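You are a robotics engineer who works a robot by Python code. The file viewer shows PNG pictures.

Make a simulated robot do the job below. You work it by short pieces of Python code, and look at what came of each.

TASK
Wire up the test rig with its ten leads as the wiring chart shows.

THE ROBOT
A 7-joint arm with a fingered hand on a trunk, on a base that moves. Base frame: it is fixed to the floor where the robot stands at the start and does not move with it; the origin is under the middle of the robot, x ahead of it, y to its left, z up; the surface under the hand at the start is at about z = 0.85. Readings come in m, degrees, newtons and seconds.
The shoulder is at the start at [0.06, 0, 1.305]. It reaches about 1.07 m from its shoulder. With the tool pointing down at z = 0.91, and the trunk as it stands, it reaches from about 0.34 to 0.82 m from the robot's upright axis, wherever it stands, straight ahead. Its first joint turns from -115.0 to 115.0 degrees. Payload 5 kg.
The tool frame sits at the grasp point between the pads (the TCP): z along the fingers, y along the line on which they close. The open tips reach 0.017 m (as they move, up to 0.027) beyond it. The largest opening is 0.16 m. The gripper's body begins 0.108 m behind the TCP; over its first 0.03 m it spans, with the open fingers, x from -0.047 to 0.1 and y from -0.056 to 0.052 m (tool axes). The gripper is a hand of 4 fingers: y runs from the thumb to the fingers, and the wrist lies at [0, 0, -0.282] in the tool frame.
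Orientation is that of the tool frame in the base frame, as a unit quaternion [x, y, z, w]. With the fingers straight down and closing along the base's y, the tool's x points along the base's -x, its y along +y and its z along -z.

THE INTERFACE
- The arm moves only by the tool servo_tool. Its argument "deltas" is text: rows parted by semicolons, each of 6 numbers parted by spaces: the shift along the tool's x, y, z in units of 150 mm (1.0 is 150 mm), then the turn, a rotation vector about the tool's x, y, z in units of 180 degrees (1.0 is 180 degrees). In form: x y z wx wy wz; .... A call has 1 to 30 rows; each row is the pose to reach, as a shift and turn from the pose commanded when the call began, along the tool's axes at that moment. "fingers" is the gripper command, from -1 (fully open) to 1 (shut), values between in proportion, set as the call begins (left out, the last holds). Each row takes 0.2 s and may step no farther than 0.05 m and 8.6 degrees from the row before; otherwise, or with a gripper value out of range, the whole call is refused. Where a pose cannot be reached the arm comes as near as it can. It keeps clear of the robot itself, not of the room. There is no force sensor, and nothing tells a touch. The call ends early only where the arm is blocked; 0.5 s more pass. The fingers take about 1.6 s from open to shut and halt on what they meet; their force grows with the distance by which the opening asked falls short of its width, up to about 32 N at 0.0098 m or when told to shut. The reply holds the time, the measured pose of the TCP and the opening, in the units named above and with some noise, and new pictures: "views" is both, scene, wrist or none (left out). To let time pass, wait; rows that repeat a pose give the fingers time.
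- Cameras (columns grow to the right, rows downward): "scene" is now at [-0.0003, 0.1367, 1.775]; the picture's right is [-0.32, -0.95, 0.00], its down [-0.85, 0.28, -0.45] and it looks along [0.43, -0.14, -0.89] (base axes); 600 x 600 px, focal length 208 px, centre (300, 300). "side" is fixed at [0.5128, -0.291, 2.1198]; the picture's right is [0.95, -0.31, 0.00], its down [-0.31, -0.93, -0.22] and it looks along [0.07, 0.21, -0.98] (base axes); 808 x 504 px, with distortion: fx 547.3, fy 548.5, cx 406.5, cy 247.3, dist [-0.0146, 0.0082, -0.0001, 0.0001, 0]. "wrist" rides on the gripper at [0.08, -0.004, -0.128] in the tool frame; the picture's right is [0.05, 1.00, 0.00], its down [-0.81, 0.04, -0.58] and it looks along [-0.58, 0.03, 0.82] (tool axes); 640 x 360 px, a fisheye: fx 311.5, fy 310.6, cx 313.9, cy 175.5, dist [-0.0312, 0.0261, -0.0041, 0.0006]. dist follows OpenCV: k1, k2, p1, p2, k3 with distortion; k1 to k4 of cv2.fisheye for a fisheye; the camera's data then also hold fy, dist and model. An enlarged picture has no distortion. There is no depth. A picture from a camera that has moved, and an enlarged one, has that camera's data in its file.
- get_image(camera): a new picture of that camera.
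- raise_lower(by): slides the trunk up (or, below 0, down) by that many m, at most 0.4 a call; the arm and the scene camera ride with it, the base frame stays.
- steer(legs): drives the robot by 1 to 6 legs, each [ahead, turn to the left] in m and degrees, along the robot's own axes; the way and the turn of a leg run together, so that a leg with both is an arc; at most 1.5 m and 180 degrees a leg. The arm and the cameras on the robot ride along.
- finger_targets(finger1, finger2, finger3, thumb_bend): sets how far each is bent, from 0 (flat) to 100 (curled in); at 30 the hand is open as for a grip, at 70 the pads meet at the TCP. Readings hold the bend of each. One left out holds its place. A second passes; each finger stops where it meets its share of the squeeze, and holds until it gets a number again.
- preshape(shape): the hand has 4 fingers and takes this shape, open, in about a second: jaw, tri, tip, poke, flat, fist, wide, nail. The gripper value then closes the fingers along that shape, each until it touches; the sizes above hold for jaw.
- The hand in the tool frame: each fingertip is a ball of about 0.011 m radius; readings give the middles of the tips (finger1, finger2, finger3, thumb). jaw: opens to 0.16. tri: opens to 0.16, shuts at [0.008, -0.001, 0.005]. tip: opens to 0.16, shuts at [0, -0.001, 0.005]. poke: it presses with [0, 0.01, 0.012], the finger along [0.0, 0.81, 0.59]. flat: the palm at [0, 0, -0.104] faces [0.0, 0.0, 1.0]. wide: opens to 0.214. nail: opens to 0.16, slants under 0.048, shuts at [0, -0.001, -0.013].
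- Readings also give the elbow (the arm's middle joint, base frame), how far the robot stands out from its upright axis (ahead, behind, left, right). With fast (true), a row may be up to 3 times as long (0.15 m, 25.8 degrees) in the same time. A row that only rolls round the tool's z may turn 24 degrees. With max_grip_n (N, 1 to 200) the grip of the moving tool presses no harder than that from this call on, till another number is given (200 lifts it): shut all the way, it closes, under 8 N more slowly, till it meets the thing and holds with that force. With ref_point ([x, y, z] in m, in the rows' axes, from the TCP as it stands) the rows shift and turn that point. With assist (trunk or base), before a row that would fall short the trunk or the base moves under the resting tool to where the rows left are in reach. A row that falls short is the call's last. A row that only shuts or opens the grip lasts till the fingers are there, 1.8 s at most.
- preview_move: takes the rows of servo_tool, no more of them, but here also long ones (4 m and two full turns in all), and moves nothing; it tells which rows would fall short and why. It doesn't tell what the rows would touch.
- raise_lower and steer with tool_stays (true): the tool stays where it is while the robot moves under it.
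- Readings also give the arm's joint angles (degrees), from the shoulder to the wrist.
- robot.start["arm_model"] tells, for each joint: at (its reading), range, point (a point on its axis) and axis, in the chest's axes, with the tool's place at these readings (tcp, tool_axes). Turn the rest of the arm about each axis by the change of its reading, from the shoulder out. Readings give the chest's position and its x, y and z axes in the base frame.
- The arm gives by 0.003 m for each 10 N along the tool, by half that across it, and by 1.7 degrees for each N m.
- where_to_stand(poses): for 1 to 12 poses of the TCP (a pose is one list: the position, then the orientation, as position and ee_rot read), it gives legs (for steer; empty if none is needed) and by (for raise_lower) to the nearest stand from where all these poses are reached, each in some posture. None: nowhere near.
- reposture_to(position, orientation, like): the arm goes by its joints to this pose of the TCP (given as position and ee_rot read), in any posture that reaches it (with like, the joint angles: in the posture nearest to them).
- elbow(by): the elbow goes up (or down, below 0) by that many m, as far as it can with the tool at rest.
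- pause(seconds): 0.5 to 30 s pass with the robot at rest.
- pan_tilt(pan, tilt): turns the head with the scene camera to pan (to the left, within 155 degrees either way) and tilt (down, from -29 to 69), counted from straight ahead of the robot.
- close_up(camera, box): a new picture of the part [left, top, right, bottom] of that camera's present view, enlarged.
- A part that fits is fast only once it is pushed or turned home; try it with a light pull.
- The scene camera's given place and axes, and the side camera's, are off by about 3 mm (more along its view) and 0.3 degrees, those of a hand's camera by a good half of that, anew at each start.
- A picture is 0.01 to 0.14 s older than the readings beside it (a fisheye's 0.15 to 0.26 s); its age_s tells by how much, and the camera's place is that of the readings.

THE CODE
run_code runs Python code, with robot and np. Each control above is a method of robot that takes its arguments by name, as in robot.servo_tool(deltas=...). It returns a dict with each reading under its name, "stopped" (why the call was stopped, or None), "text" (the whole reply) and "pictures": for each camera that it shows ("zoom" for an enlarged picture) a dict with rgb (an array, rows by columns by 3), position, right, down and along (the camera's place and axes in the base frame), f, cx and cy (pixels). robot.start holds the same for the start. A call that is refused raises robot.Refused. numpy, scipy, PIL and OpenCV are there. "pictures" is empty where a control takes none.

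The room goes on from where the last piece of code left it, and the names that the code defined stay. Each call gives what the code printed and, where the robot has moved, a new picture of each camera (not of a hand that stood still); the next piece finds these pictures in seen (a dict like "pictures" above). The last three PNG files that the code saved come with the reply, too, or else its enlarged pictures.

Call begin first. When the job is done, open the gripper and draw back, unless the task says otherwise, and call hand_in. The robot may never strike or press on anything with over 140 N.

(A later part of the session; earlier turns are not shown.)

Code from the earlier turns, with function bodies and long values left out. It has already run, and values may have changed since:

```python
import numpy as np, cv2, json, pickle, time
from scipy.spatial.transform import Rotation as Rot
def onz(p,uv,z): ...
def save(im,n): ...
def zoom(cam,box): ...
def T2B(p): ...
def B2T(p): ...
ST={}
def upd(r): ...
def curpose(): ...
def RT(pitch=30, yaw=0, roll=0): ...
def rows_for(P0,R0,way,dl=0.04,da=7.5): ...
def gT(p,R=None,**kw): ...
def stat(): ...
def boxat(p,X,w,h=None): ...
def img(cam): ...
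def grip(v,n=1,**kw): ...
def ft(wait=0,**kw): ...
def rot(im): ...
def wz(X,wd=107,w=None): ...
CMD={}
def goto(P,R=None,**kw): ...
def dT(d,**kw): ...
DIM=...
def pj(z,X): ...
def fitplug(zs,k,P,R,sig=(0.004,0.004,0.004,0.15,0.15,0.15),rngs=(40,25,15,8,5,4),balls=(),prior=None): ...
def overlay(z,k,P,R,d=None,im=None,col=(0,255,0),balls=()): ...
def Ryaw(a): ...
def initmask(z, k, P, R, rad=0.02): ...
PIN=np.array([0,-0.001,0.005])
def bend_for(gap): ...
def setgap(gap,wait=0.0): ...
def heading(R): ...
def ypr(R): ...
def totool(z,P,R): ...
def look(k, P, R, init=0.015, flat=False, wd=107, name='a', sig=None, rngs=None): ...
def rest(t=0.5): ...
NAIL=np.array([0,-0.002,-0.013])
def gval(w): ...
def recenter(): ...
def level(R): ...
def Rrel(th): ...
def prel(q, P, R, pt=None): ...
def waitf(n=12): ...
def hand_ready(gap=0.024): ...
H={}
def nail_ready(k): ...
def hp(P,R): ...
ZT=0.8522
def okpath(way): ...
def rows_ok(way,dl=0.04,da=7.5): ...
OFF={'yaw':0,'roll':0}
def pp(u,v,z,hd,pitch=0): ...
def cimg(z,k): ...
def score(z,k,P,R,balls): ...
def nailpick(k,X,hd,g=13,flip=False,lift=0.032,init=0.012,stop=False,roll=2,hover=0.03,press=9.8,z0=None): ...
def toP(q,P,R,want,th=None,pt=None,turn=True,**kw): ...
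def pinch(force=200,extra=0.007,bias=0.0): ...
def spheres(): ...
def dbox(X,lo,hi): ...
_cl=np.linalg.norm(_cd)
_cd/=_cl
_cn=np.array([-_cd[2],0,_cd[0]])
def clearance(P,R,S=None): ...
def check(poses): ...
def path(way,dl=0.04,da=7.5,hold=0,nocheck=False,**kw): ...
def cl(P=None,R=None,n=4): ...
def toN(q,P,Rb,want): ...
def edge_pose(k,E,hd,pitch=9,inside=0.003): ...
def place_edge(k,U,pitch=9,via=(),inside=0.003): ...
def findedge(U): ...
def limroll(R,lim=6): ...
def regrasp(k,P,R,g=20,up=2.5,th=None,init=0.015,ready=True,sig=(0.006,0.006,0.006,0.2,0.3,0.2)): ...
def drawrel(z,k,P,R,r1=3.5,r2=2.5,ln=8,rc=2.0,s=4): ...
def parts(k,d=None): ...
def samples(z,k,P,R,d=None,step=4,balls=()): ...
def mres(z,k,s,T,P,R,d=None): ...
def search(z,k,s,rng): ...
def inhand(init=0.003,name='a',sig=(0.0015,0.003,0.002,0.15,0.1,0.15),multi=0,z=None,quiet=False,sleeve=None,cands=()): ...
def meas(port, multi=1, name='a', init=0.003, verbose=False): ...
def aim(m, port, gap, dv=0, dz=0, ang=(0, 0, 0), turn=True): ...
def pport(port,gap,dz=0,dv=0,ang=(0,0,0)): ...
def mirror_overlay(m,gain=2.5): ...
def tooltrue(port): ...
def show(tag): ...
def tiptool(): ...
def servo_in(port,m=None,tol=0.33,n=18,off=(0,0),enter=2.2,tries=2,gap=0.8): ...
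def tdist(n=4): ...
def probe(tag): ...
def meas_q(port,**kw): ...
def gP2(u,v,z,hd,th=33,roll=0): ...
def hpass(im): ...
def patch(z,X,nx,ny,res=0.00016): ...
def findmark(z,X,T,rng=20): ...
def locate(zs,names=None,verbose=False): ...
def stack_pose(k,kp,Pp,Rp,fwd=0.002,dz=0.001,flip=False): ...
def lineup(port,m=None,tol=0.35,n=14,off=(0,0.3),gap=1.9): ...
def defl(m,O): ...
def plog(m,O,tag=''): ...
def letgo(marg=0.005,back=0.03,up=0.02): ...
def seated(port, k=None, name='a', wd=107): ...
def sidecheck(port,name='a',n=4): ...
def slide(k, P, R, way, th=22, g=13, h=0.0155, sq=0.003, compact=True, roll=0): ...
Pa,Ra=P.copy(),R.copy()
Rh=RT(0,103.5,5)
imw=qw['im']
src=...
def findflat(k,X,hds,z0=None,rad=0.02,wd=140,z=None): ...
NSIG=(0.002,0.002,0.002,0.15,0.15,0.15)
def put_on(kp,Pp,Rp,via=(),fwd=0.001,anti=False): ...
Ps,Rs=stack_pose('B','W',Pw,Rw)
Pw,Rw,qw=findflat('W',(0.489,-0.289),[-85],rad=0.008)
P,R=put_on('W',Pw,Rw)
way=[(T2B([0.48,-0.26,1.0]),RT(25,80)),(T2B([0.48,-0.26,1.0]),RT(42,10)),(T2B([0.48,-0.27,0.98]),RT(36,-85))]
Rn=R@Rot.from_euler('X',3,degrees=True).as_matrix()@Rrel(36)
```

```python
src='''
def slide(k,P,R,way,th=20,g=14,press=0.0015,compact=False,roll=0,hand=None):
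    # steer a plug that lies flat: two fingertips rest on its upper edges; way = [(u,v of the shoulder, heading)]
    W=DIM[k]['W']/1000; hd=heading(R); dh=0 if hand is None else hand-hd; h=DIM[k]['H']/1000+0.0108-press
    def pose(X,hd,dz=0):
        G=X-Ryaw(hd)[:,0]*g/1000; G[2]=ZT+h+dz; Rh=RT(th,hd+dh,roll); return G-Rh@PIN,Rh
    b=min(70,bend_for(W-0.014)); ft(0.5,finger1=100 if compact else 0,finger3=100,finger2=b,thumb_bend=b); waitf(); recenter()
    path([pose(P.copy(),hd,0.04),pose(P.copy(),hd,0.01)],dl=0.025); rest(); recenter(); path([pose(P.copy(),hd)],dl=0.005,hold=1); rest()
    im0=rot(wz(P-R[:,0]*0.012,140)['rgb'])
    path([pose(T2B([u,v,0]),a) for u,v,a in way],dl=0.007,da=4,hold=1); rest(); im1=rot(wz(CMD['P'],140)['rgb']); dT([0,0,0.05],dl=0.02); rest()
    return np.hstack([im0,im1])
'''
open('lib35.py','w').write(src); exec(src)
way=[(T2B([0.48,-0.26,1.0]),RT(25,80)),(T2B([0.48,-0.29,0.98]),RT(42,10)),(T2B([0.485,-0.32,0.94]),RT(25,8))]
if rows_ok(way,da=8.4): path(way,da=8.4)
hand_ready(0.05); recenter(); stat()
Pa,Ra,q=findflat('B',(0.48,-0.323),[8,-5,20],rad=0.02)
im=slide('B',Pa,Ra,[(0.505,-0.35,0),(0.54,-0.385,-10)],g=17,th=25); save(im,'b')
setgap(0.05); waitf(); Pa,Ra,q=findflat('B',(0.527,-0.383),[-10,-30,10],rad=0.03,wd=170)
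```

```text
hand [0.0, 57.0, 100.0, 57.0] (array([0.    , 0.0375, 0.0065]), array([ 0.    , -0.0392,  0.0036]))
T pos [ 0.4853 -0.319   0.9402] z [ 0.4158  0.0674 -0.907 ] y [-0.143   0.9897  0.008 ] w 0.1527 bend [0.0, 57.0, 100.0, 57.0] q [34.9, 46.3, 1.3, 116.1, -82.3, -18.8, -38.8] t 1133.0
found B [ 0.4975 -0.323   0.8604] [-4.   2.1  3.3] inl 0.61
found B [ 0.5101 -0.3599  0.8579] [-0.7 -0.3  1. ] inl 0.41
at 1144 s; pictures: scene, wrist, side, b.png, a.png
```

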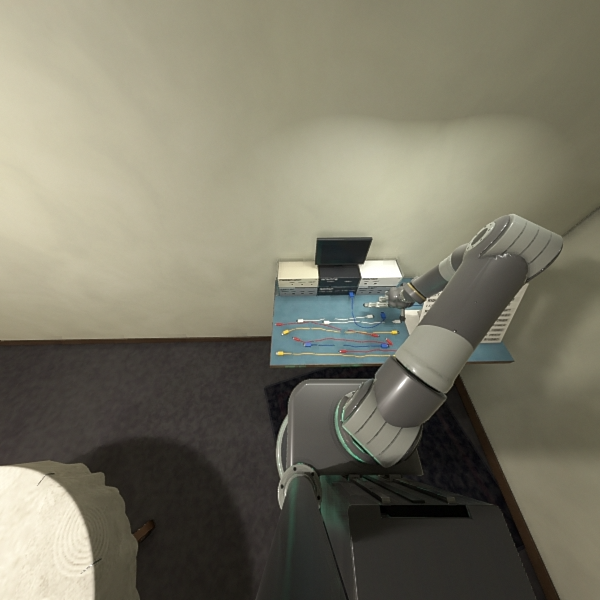

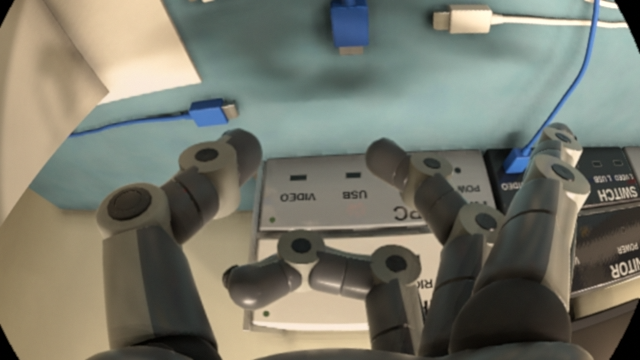

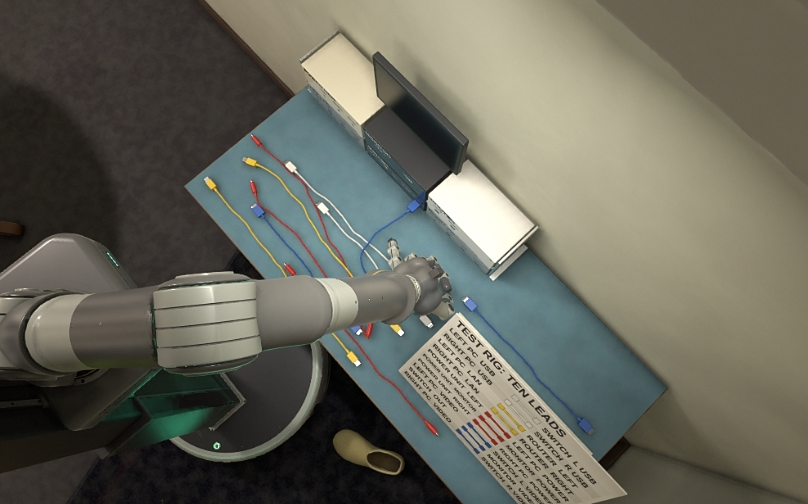

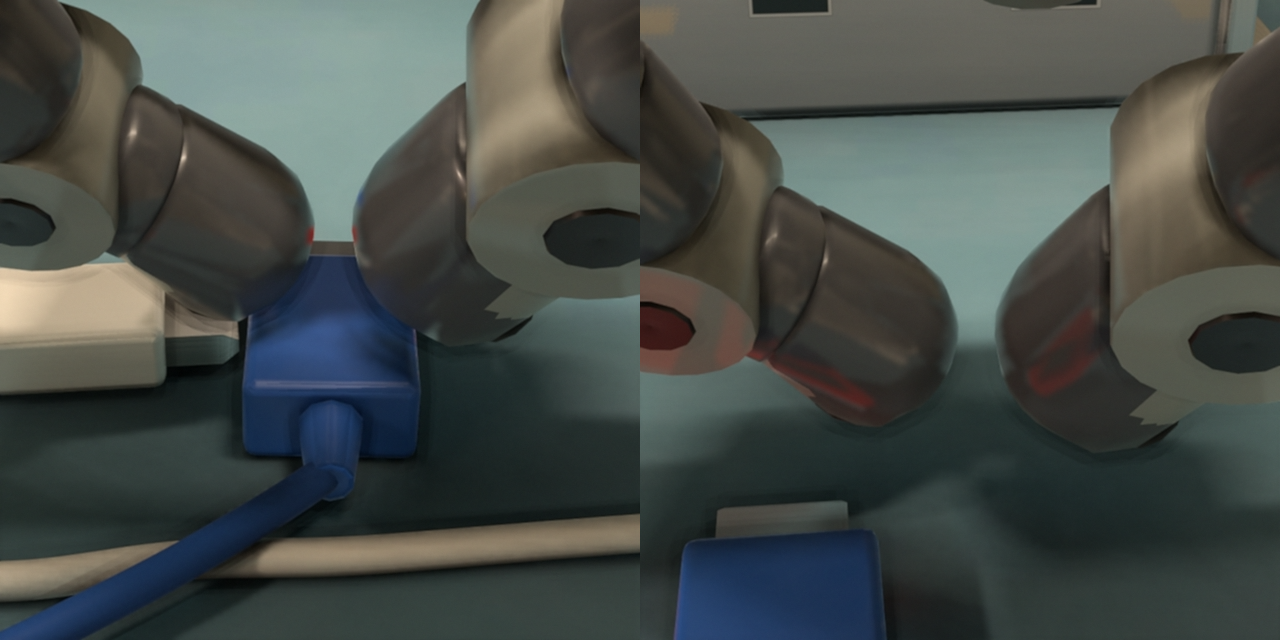

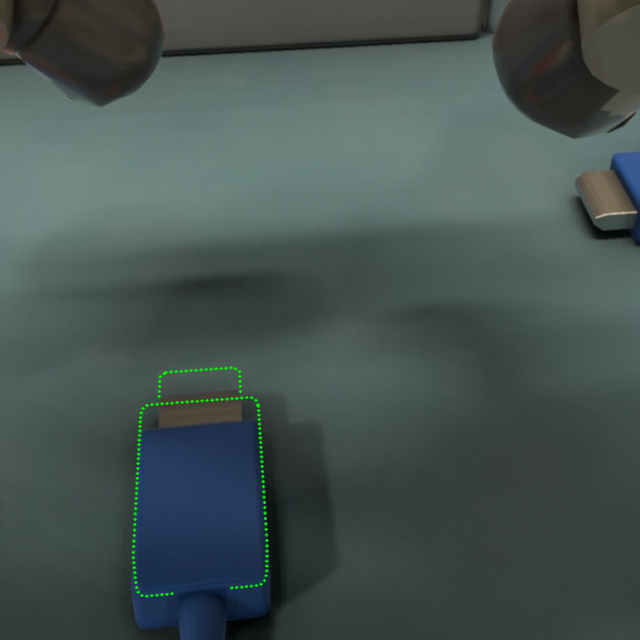

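```python
gT([0.46,-0.35,0.97],RT(15,-20)); nail_ready('B')
R=RT(0,-60,2); way=[(T2B([0.40,-0.385,0.935])-R@NAIL,R)]; print(okpath(way)); path(way); rest(); recenter(); stat()
Py,Ry,qy=findflat('Y',(0.393,-0.39),[-88]); imy=qy['im']
gT([0.46,-0.36,0.95],RT(0,-20))
nailpick('B',(0.506,-0.36),0,g=12,roll=5,lift=0.024); save(imy,'b'); stat()
```

```text
True
T pos [ 0.4025 -0.3859  0.9222] z [ 0.0288  0.0198 -0.9994] y [0.8665 0.498  0.0348] w 0.03 bend [1.0, 68.0, 1.0, 53.0] q [60.0, 53.1, 28.4, 106.8, -52.1, 35.4, -43.0] t 1154.8
found Y [ 0.3955 -0.4019  0.8589] [-88.5   0.6  -1.2] inl 0.95
plug B T [ 0.5058 -0.3602  0.8583] ypr [-0.4  0.6  0.8] inl 0.95 n 296 sd [0.08 0.02 0.12 0.2  0.28 0.08]
plug B T [ 0.5057 -0.3586  0.8585] ypr [-0.2  0.2  1.2] inl 0.77 n 237 sd [0.1  0.02 0.13 0.23 0.31 0.11]
[-12.0964  -0.605   19.0349]
plug B T [ 0.5058 -0.3597  0.8583] ypr [-0.3  0.7  0.5] inl 0.79 n 258 sd [0.09 0.02 0.1  0.21 0.25 0.09]
plug B T [ 0.5062 -0.36    0.8592] ypr [-0.7  0.9 -0.5] inl 0.80 n 263 sd [0.09 0.02 0.1  0.21 0.21 0.09]
[-11.2178  -0.7461   5.4707] h 10.895665312376277 [1.0, 68.0, 1.0, 53.0]
   in hand [-10.9   1.8 -12.1] [0.1 1.1 6.6] inl 0.86 sc 182 sd [0.1 0.  0.1 0.2 0.2 0.1] T [ 0.5054 -0.3588  0.8815] [-0.5  1.1 -1.6]
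[-11.1234  -1.1182   5.9125] [15.0, 72.0, 14.0, 57.0] (array([-0.0006,  0.0187, -0.0117]), array([-0.0003, -0.0195, -0.0142]))
T pos [ 0.4916 -0.3579  0.8728] z [-0.001   0.0882 -0.9961] y [0.0115 0.996  0.0882] w 0.1187 bend [15.0, 72.0, 14.0, 57.0] q [56.8, 69.4, 37.8, 88.3, -62.8, 50.0, -101.9] t 1166.3
at 1166 s; pictures: scene, wrist, side, a.png, b.png
```

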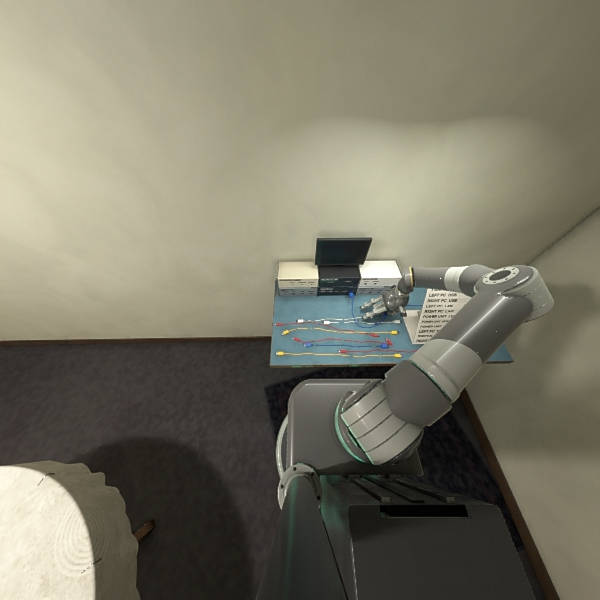

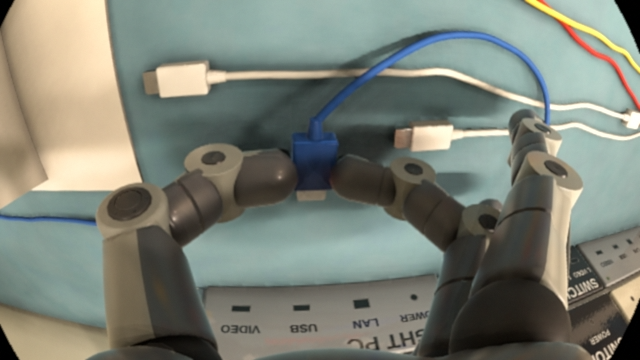

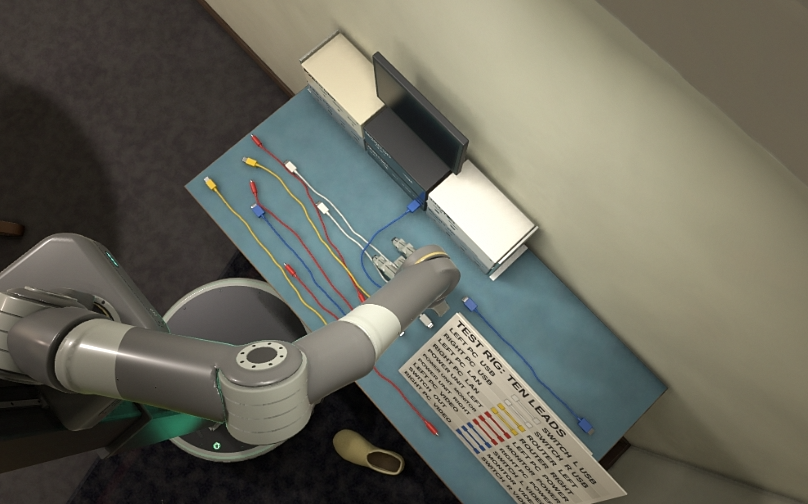

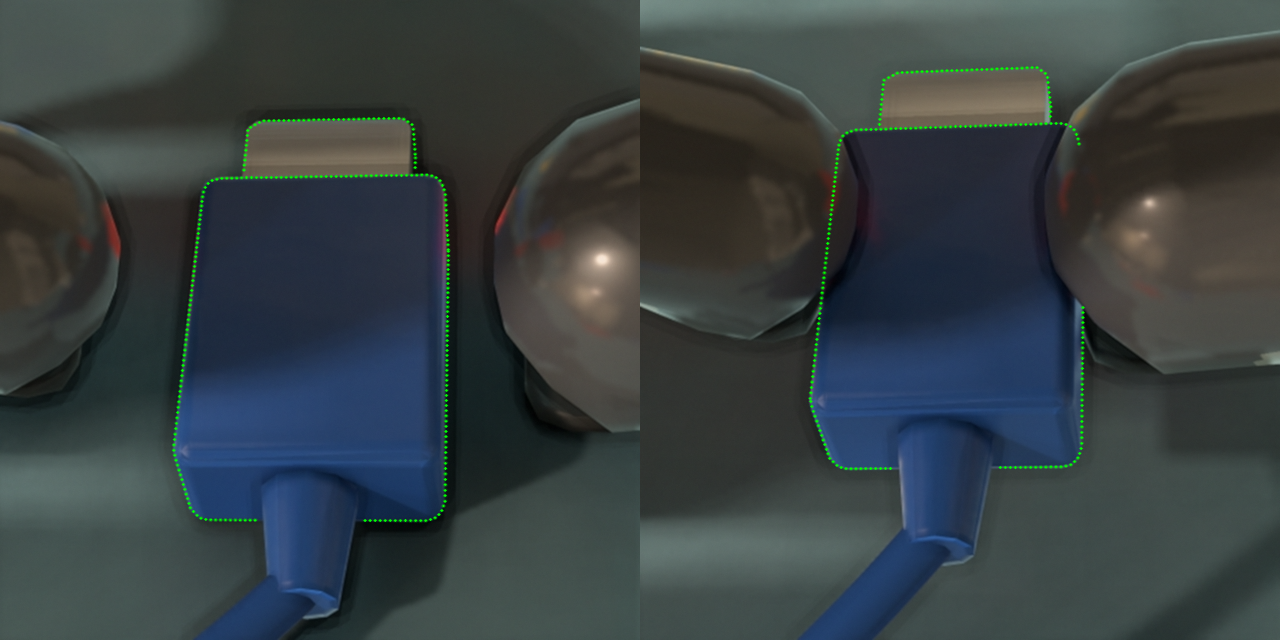

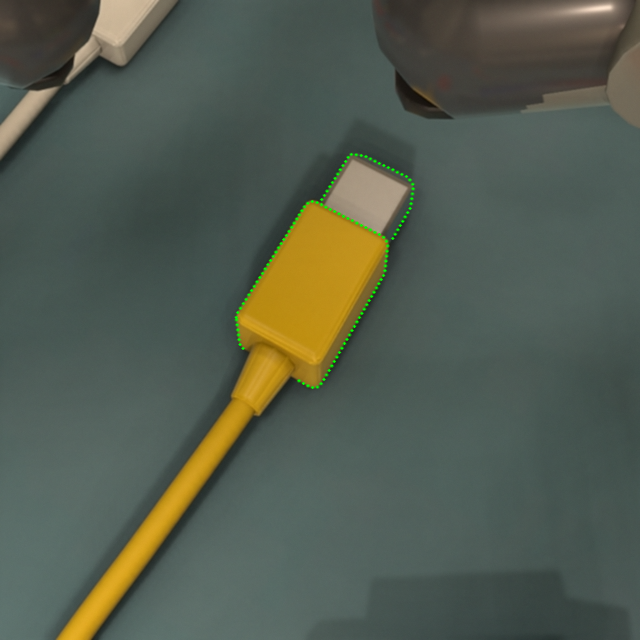

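```python
src='''
def armcl():
    P,R=curpose(); w=B2T(P-R[:,2]*0.282); e=B2T(ST['elbow']); X=w+np.linspace(0,1,12)[:,None]*(e-w); r=np.linspace(0.055,0.075,12)
    Y=X-[0.332,0,0.854]; Yc=np.c_[Y@_cd,X[:,1],Y@_cn]
    return 'elbow',e.round(2).tolist(),'chart',round(float((dbox(Yc,[0,-0.9,-0.005],[_cl,-0.466,0.0])-r).min())*1000),'mon',round(float((dbox(X,[0.682,-0.256,1.0],[0.712,-0.004,1.19])-r).min())*1000)
def elbow_up(by=0.3):
    upd(robot.elbow(by=by)); rest(); recenter(); print(armcl(),ST['joint angles'])
def put_on(kp,Pp,Rp,via=(),fwd=0.001,anti=False,dhd=0):
    k=H['k']; Ps,Rs=stack_pose(k,kp,Pp,Rp,fwd=fwd,flip=anti)
    if dhd: C=Ps-Rs[:,0]*DIM[k]['L']/2000; Rs=Ryaw(heading(Rs)+dhd); Ps=C+Rs[:,0]*DIM[k]['L']/2000
    path(list(via)+[hp(Ps+[0,0,0.007],Rs)],dl=0.012,da=4); rest(); recenter(); inhand(init=0.005,sig=NSIG,quiet=True)
    path([hp(Ps,Rs)],dl=0.006,hold=1); rest(); q=inhand(init=0.003,sig=NSIG)
    d=Ps-H['P']
    if np.abs(d).max()>0.0018: goto(CMD['P']+d*0.7,hold=1); rest(); q=inhand(init=0.003,sig=NSIG)
    im0=rot(overlay(q['z'],kp,Pp,Rp,im=rot(q['im']).copy(),col=(255,0,255)))
    grip(gval(DIM[k]['W']/1000+0.010),n=3,max_grip_n=200); waitf(); rest(1)
    P,R,q=look(k,Ps,Rs,init=0.005,name=None); save(np.hstack([im0,q['im']]),'a'); d=Rs.T@(P-Ps)*1000; print('moved',d.round(1),round(heading(R)-heading(Rs),1))
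    return P,R
'''
open('lib37.py','w').write(src); exec(src)
print(armcl()); elbow_up()
via=[pp(0.47,-0.385,0.884,-35),pp(0.425,-0.395,0.884,-70),pp(0.405,-0.395,0.882,-85)]
print(okpath(via)); P,R=put_on('Y',Py,Ry,via=via,fwd=-0.001); print(armcl())
```

```text
('elbow', [0.21, -0.38, 1.42], 'chart', 38, 'mon', 173)
('elbow', [0.28, -0.28, 1.47], 'chart', 38, 'mon', 173) [35.1, 61.2, 6.6, 88.4, -12.9, 38.7, -129.4]
True
   in hand [-11.4   1.8 -11.4] [ 0.1 -0.1  7.1] inl 0.89 sc 187 sd [0.1 0.  0.1 0.2 0.2 0.1] T [ 0.3977 -0.4033  0.8734] [-88.3   0.3  -0. ]
   in hand [-11.5   1.8 -11.3] [ 0.1 -0.4  7.2] inl 0.89 sc 186 sd [0.1 0.  0.1 0.2 0.2 0.1] T [ 0.3964 -0.4033  0.8718] [-88.3   0.    0. ]
plug B T [ 0.3967 -0.4034  0.8715] ypr [-87.2  -0.1  -0.2] inl 0.94 n 309 sd [0.08 0.02 0.08 0.22 0.29 0.08]
moved [1.1 1.2 0. ] 1.3
('elbow', [0.25, -0.29, 1.5], 'chart', 87, 'mon', 293)
at 1180 s; pictures: scene, wrist, side, a.png
```

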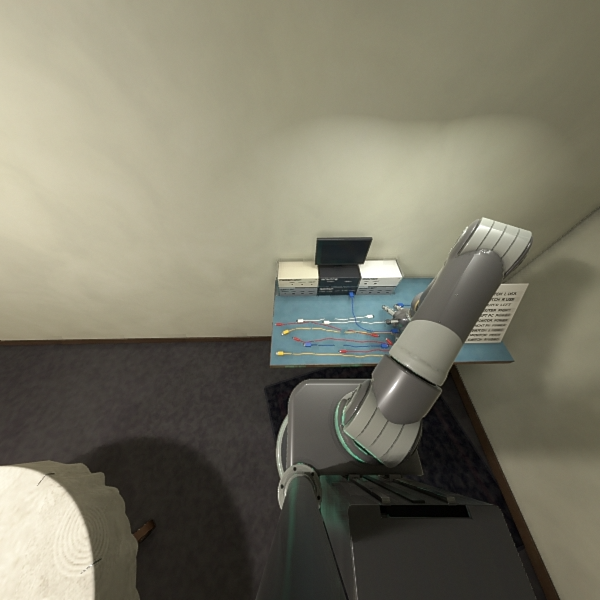

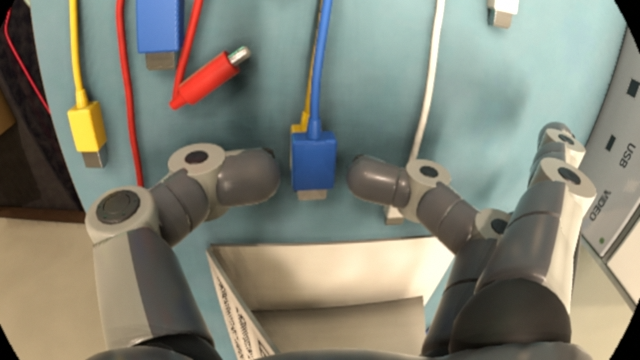

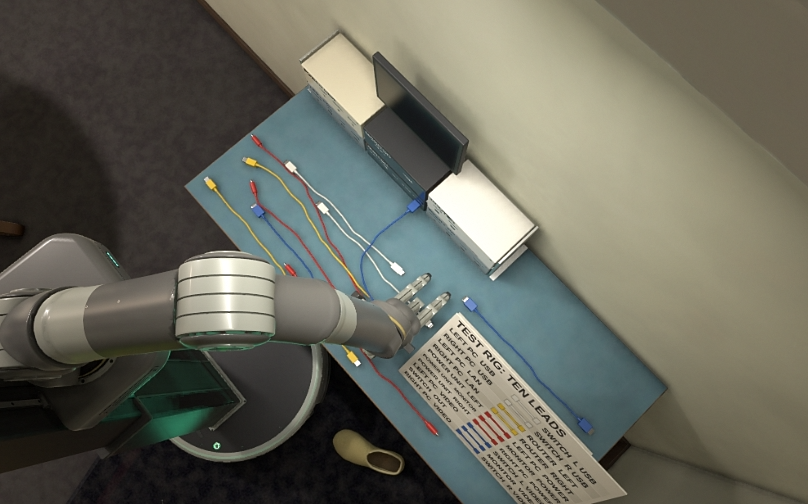

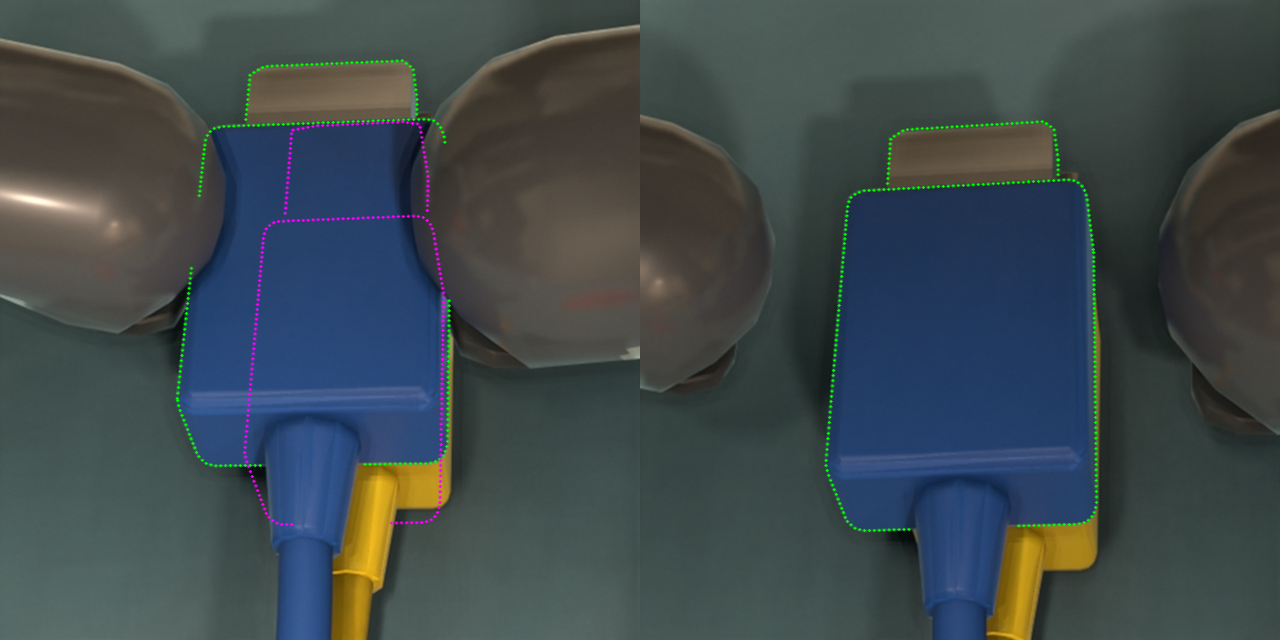

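```python
src='''
BSQ={'B':67.4,'W':68.4,'Y':68.6,'R':69.3}
def squeeze(lift=0.004,b=None):
    k=H['k']; W=DIM[k]['W']/1000; b=b or BSQ[k]
    upd(robot.servo_tool(deltas='0 0 0 0 0 0',max_grip_n=200))
    setgap(W+0.003); ft(0.5,finger2=b,thumb_bend=b); d0=tdist(1)
    dT([0,0,lift],hold=1); d=tdist(2); print('squeeze',d0[0],d,'pressed in %.1f'%(W*1000+22-d[0]),ST['bend'])
    q=inhand(init=0.004,multi=2); save(np.hstack([H['im0'],q['im']]),'a')
'''
open('lib38.py','w').write(src); exec(src)
dT([0,0,0.03],dl=0.015); dT([0,0.02,0.04]); OFF.update(yaw=-2,roll=-1)
regrasp('B',P,R,g=18.5,up=0.0,th=36,init=0.006,sig=(0.003,0.003,0.002,0.05,0.05,0.1)); stat(); print(armcl())
squeeze()
```

```text
hand [0.0, 62.0, 100.0, 62.0] (array([-0.0006,  0.0261,  0.0063]), array([-0.0007, -0.0294,  0.0038]))
plug B T [ 0.3973 -0.4025  0.8711] ypr [-87.   -0.8  -0.1] inl 0.90 n 243 sd [0.18 0.03 0.09 0.14 0.13 0.09]
plug B T [ 0.3971 -0.4018  0.8716] ypr [-86.5  -0.6   0.2] inl 0.85 n 182 sd [0.17 0.04 0.07 0.13 0.1  0.11]
plug B T [ 0.3974 -0.4017  0.8715] ypr [-86.9  -0.5   0.2] inl 0.89 n 182 sd [0.16 0.04 0.05 0.12 0.09 0.1 ]
(array([-19.1748,   0.3835,   0.161 ]), array([-1.9, 36.4, -1.1])) [(3.3, 'f1', 'table'), (5.1, 'f2', 'table'), (7.1, 'th', 'table')]
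T pos [ 0.3953 -0.3787  0.8734] z [-0.0013 -0.5983 -0.8013] y [ 0.9997  0.0198 -0.0164] w 0.1441 bend [0.0, 62.0, 100.0, 62.0] q [-20.5, 71.6, -40.1, 115.4, 39.7, 1.6, -38.2] t 1195.2
('elbow', [0.35, 0.03, 1.4], 'chart', 211, 'mon', 231)
squeeze 38.9 [ 38.9  -0.2  19.4   7.3  -0.1 -19.3   3.3] pressed in 3.0 [0.0, 65.0, 100.0, 66.0]
   in hand [-18.5  -1.6  -0.4] [ 1.6 36.7  3.6] inl 0.70 sc 133 sd [0.3 0.  0.1 0.1 0.1 0.1] T [ 0.3973 -0.4018  0.875 ] [-90.4  -0.2  -4.5]
at 1200 s; pictures: scene, wrist, side, a.png
```

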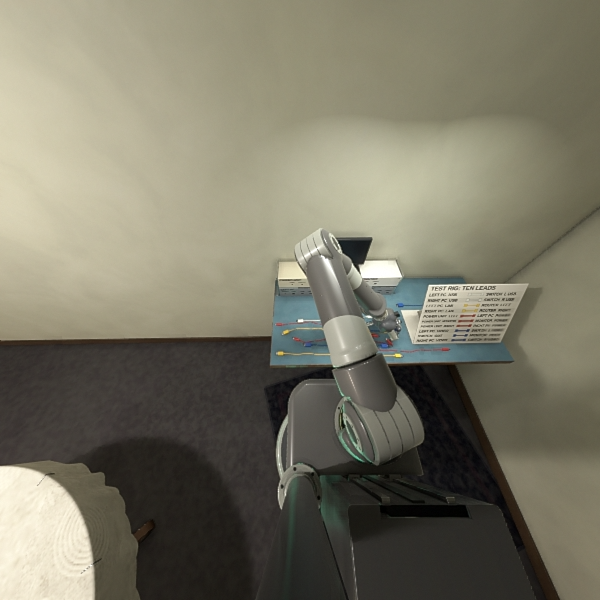

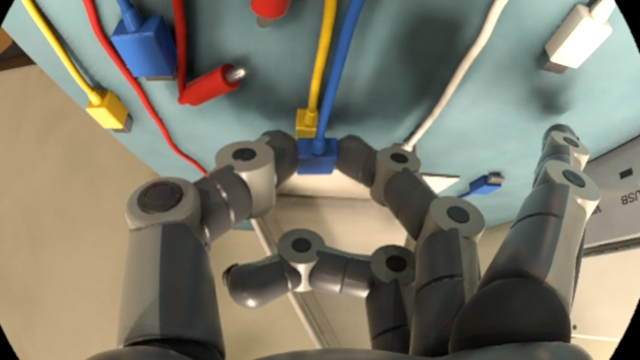

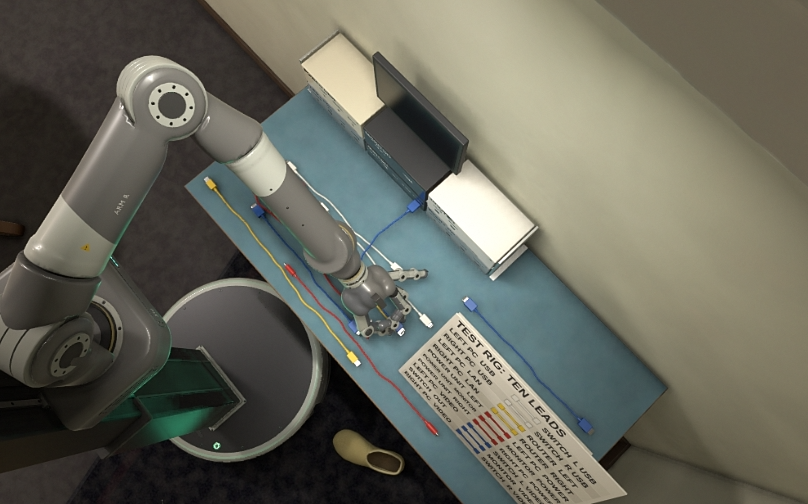

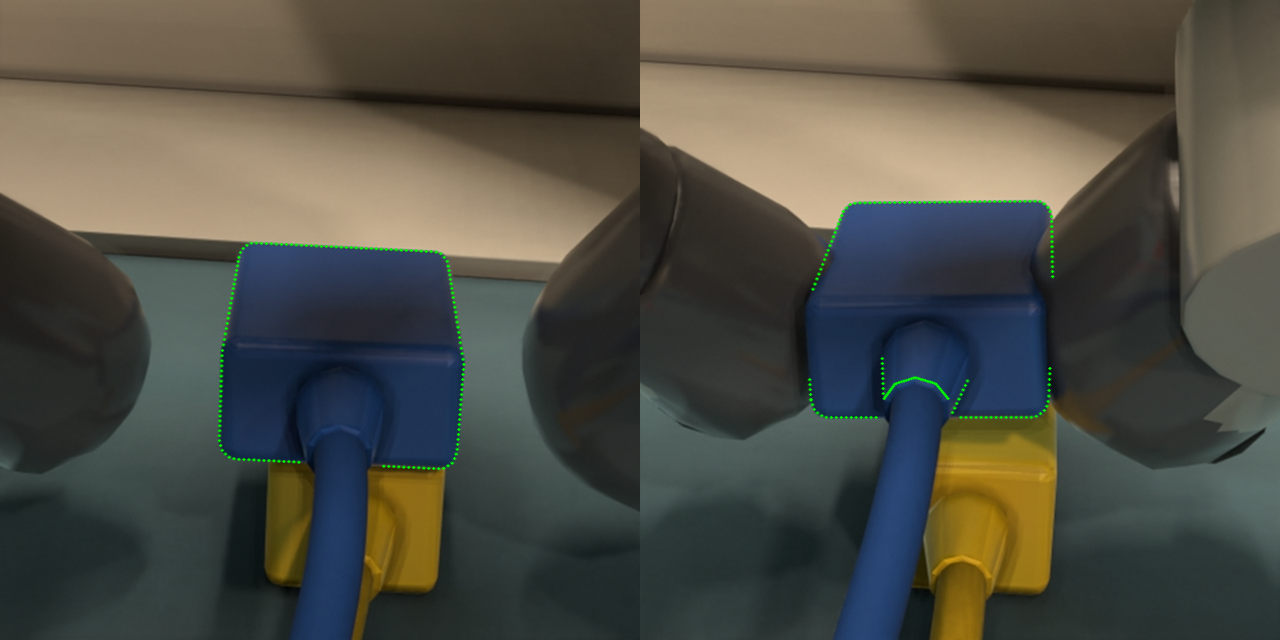

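```python
def setback(Ps,Rs):
    path([hp(Ps+[0,0,0.003],Rs),hp(Ps+[0,0,0.0003],Rs)],dl=0.004,da=3,hold=1); rest(); q=inhand(init=0.003,multi=1)
    setgap(DIM[H['k']]['W']/1000+0.011,0.5); waitf()
    return look(H['k'],Ps,Rs,init=0.004)
def reaim(P,R,q,g,up,th):
    k=H['k']; lv=(lambda R: level(R)) if k=='R' else (lambda R: R); R=lv(R)
    toP(q,P,limroll(R),[-g,0,up],th=th,dl=0.006,da=3); rest()
    for i in range(3):
        P,R,q=look(k,P,R,init=0.004); R=lv(R); e=prel(q,P,R); print(e)
        if np.abs(e[0]-[-g,0,up]).max()<1.1 or i==2: break
        toP(q,P,R,[-g,0,up],turn=False); rest()
    H['pt'],H['rt']=totool(q['z'],P,R); H['im0']=q['im']
Ps,Rs=T2B([0.3965,-0.4022,0.8712]),Ryaw(-88)
P,R,q=setback(Ps,Rs); OFF.update(yaw=-8,roll=-1.5)
reaim(P,R,q,19,0.3,36); print(cl()); squeeze(b=67.6)
```

```text
in hand [-18.3  -1.6  -0.5] [ 1.6 36.6  3.7] inl 0.71 sc 132 sd [0.3 0.  0.1 0.1 0.1 0.1] T [ 0.3991 -0.4026  0.8719] [-87.8  -0.2  -0.3]
plug B T [ 0.3996 -0.4033  0.8709] ypr [-85.6  -0.3  -0. ] inl 0.87 n 179 sd [0.17 0.05 0.05 0.11 0.09 0.1 ]
plug B T [ 0.3998 -0.4027  0.8719] ypr [-85.5  -0.5   0. ] inl 0.97 n 203 sd [0.19 0.02 0.07 0.14 0.11 0.09]
(array([-18.7504,   0.3299,   0.9472]), array([-8.2, 35.7, -1.2]))
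[(4.8, 'f1', 'table'), (6.0, 'f2', 'table'), (7.7, 'th', 'table'), (58.4, 'f3', 'table')]
squeeze 37.9 [ 37.9  -0.4  19.8   7.9   0.2 -18.    4.6] pressed in 4.0 [0.0, 65.0, 100.0, 67.0]
   in hand [-21.2  -2.3   2. ] [-2.6 34.7  3.2] inl 0.74 sc 130 sd [0.2 0.  0.1 0.2 0.1 0.1] T [ 0.3994 -0.4039  0.8747] [-91.1  -1.3  -4.5]
at 1210 s; pictures: scene, wrist, side, a.png
```

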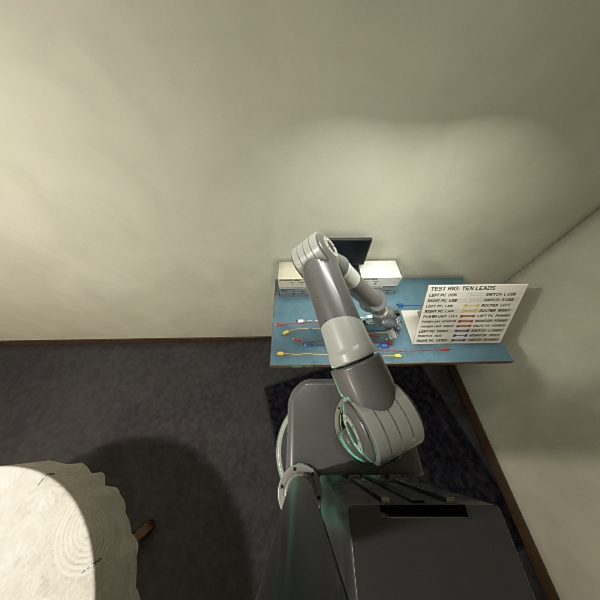

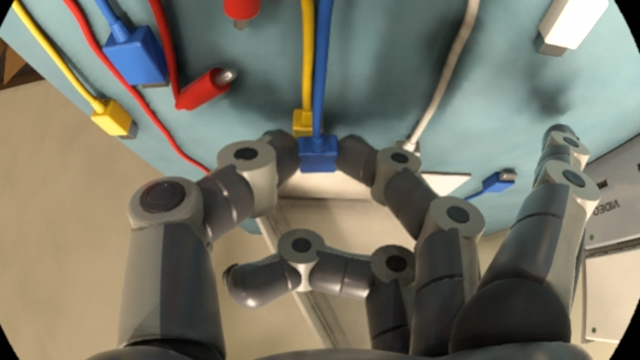

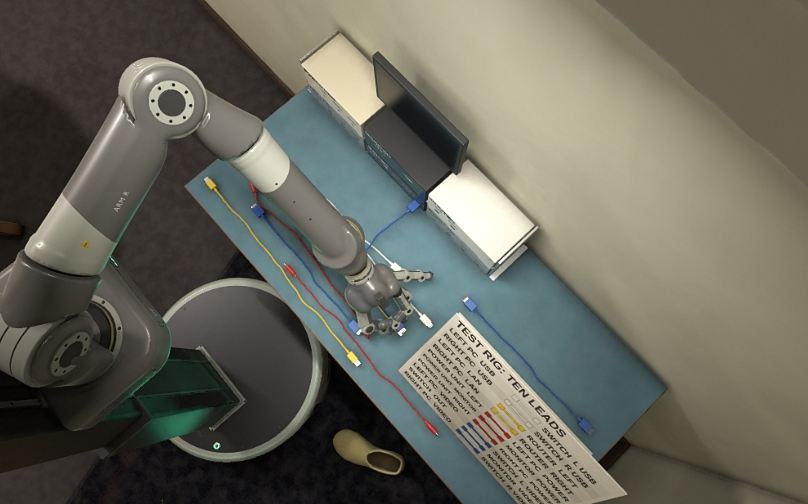

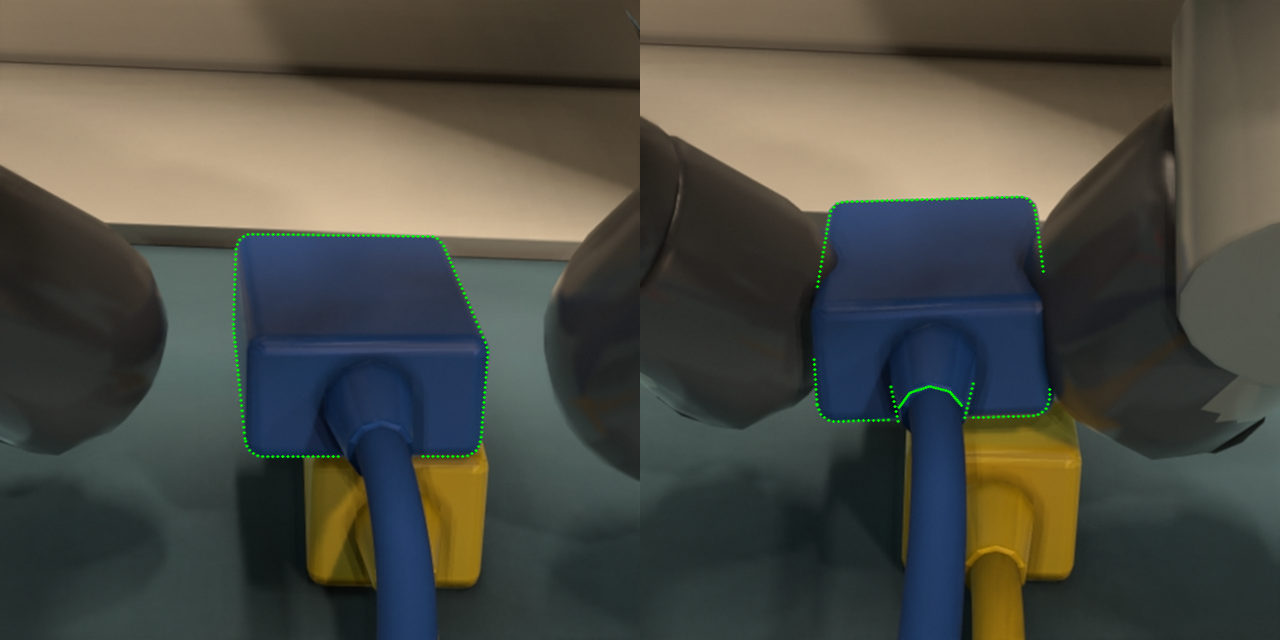

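```python
pt='RPC_VIDEO'; ANG=(-1,0,-1.5)
print(cl(*pport(pt,-9,ang=ANG),n=6))
way=[pp(0.41,-0.40,0.895,-88),pp(0.47,-0.39,0.905,-50),pp(0.54,-0.385,0.90,-15),pport(pt,15,6,12,ang=ANG)]
print(okpath(way)); path(way,dl=0.02,da=5); rest(); recenter(); print(armcl(),cl(n=6)); stat()
m=meas(pt,multi=1,verbose=True)
s=img('side'); save(zoom('side',boxat(s,T2B([0.46,-0.45,1.08]),200)),'b')
```

```text
[(7.0, 'f2', 'rig'), (9.4, 'f3', 'rig'), (10.5, 'link', 'chart'), (10.7, 'th', 'rig'), (13.3, 'f2', 'table'), (13.4, 'wrist', 'chart')]
True
('elbow', [0.29, -0.26, 1.46], 'chart', 39, 'mon', 240) [(18.7, 'f2', 'table'), (18.8, 'th', 'table'), (24.8, 'f1', 'table'), (28.9, 'link', 'chart'), (29.7, 'f2', 'rig'), (32.3, 'f3', 'rig')]
T pos [ 0.5812 -0.3971  0.8875] z [ 0.5696 -0.0148 -0.8218] y [0.0717 0.9969 0.0318] w 0.134 bend [0.0, 65.0, 100.0, 67.0] q [29.5, 61.4, -7.4, 97.3, -60.6, -29.5, -37.4] t 1215.4
['RPC_POWER', 'RPC_LAN'] 6 marks
RPC_VIDEO tip [-14.5  13.5   6. ] sh [-23.5  13.6   6.1] ypr [-1.   0.4 -1.6] | hand [-19.4  -2.3   1.1] [-2.3 35.1  3.6] inl 0.78 n 8 e 2.6
at 1215 s; pictures: scene, wrist, side, a.png, b.png
```

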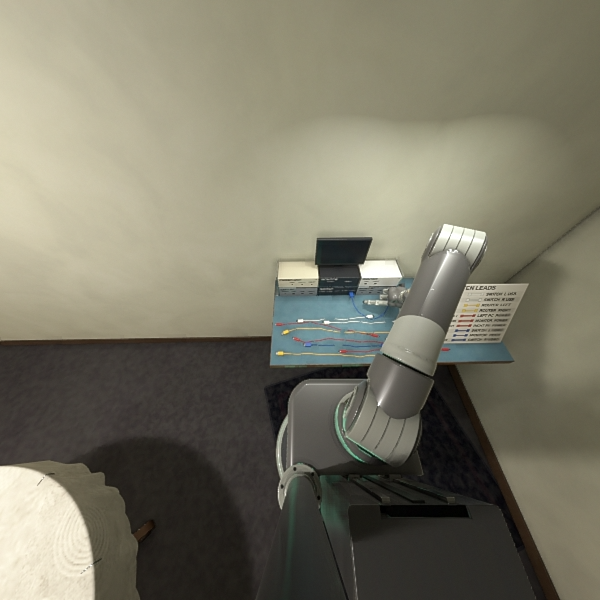

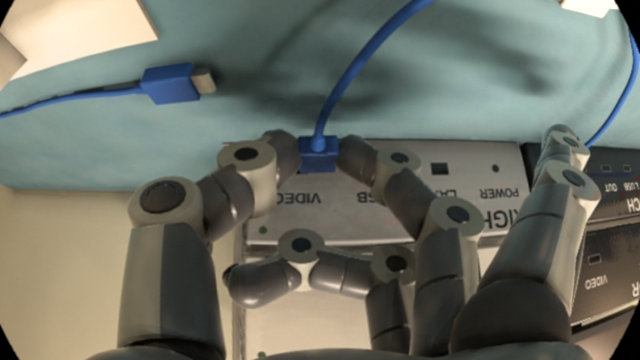

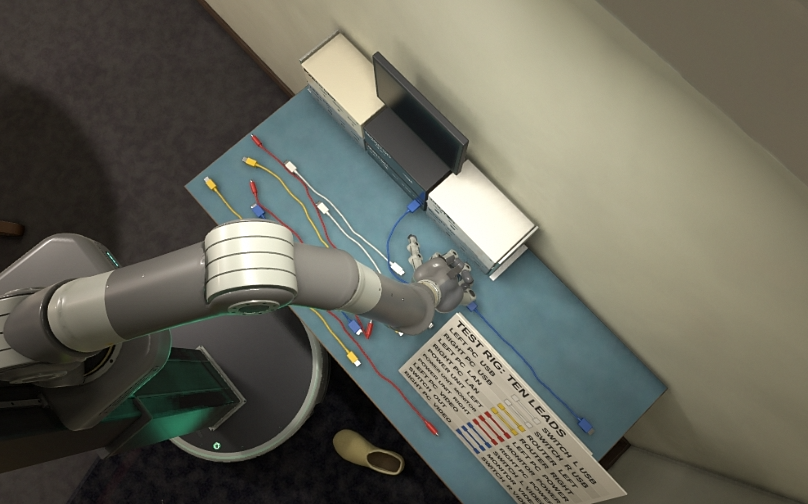

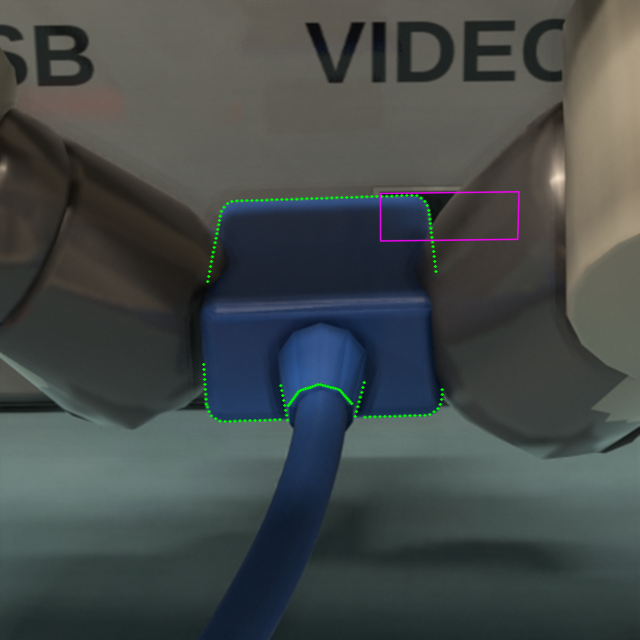

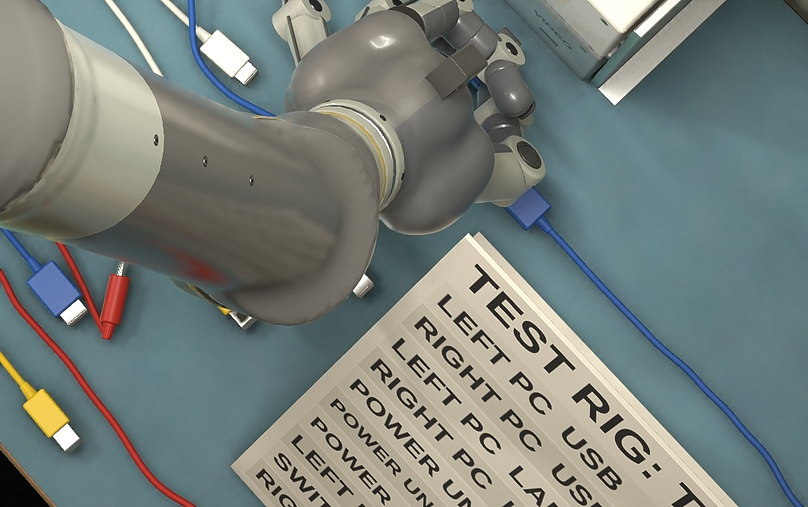

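```python
src='''
HOME={'B':9.3,'W':9.0,'Y':13.3,'R':9.3}
def push_home(port,m,maxgive=7.5,O=None,start=True,verbose=True):
    O=m['O'] if O is None else O; k=H['k']; g0=m['rel'][0]; ok=False; ims=[m['im']]; y0=m['ypr'].copy()
    if start: dT([(2.0-m['tip'][0])/1000,0,0],dl=0.01,hold=1,nocheck=True); rest(); m=meas_q(port,multi=0,init=0); plog(m,O)
    for i in range(20):
        d=defl(m,O); x=m['tip'][0]
        if m['q']['inl']<0.45: print('poor fit'); break
        if x>HOME[k]-0.6 and d[0]<-4.6: ok=True; break
        if x<1.3 and d[0]<-3.2: print('blocked at the rim'); break
        if d[0]<-maxgive: print('too hard'); break
        if m['rel'][0]>-12.5 or abs(m['ypr'][1]-y0[1])>7 or abs(m['ypr'][0]-y0[0])>7: print('slipping'); break
        c=cl(m['Pt'],m['Rt'],n=1)[0]
        if c[0]<-0.5 and c[2]!='table': print('touching',c); break
        dT([0.0016,0,0],hold=1,nocheck=True); rest(); m=meas_q(port,multi=0,init=0)
        if verbose: plog(m,O)
    ims.append(m['im']); d=defl(m,O)
    dT([d[0]/1000,d[1]/1000,d[2]/1000],hold=1,dl=0.002,nocheck=True); rest(); m=meas_q(port,multi=0,init=0); plog(m,O,'relaxed')
    if ok:
        dT([(defl(m,O)[0]-1.2)/1000,0,0],hold=1,nocheck=True); rest(); m=meas_q(port,multi=0,init=0); plog(m,O,'pull')
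        ok=m['tip'][0]>HOME[k]-1.0; dT([defl(m,O)[0]/1000,0,0],hold=1,nocheck=True)
    m['O']=O; m['ok']=ok; save(np.hstack(ims),'a'); print('HOME' if ok else 'NOT HOME'); return m
'''
open('lib39.py','w').write(src); exec(src)
goto(*aim(m,pt,7,dv=0.3,dz=0.3,ang=ANG),dl=0.006,hold=1); rest()
m=lineup(pt,off=(0.3,0.3)); m=push_home(pt,m); print(armcl())
s=img('side'); save(zoom('side',boxat(s,T2B([0.46,-0.45,1.08]),200)),'b')
```

```text
lineup 8 [[-2.4, -0.8, 0.0], [-1.9, -0.8, 0.3], [-1.8, 0.1, 0.1]] [-3.5 -1.3 -2.1]
 tip [ 0.6 -0.2  1. ] ypr [-3.5 -1.8 -2.4] give [-0.7 -0.4  0.2] hand [-18.7  -2.3   0.8  -0.4  33.5   4.2] d 37.9 inl 0.79
 tip [1.6 0.1 0.7] ypr [-4.  -1.5 -2.3] give [-1.4  0.1  0.1] hand [-18.8  -2.3   0.9   0.1  33.8   4.1] d 37.9 inl 0.81
 tip [1.9 0.  0.7] ypr [-3.3 -1.5 -2.1] give [-2.4 -0.3 -0. ] hand [-18.4  -2.4   0.8  -0.6  33.8   3.9] d 37.9 inl 0.84
 tip [ 2.4 -0.   0.7] ypr [-3.1 -1.4 -1.9] give [-3.1 -0.5 -0.1] hand [-18.1  -2.4   0.7  -0.7  33.8   3.7] d 37.9 inl 0.82
 tip [2.9 0.1 0.7] ypr [-3.6 -1.4 -1.9] give [-4.  -0.2 -0.3] hand [-17.9  -2.4   0.6  -0.4  33.6   3.6] d 37.9 inl 0.84
 tip [3.6 0.1 0.6] ypr [-4.1 -0.3 -1.8] give [-4.7 -0.   0.1] hand [-17.7  -2.4   0.6   0.2  34.7   3.7] d 37.9 inl 0.82
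 tip [4.3 0.1 0.6] ypr [-4.5  0.2 -1.8] give [-5.3  0.1  0.4] hand [-17.4  -2.4   0.6   0.6  35.2   3.6] d 37.9 inl 0.84
 tip [ 9.1 -1.2 -1. ] ypr [-9.  -1.4 -1.2] give [-0.4  1.8  0.2] hand [-15.8  -1.4   2.6   5.2  34.1   3.2] d 38.0 inl 0.30
poor fit
relaxed tip [ 4.3 -0.3  0.7] ypr [-7.8  0.1 -1.9] give [ 0.  -1.3  0.2] hand [-10.8  -2.3   0.5   4.2  35.8   3.8] d 41.1 inl 0.72
NOT HOME
('elbow', [0.29, -0.27, 1.44], 'chart', 13, 'mon', 224)
at 1236 s; pictures: scene, wrist, side, a.png, b.png
```

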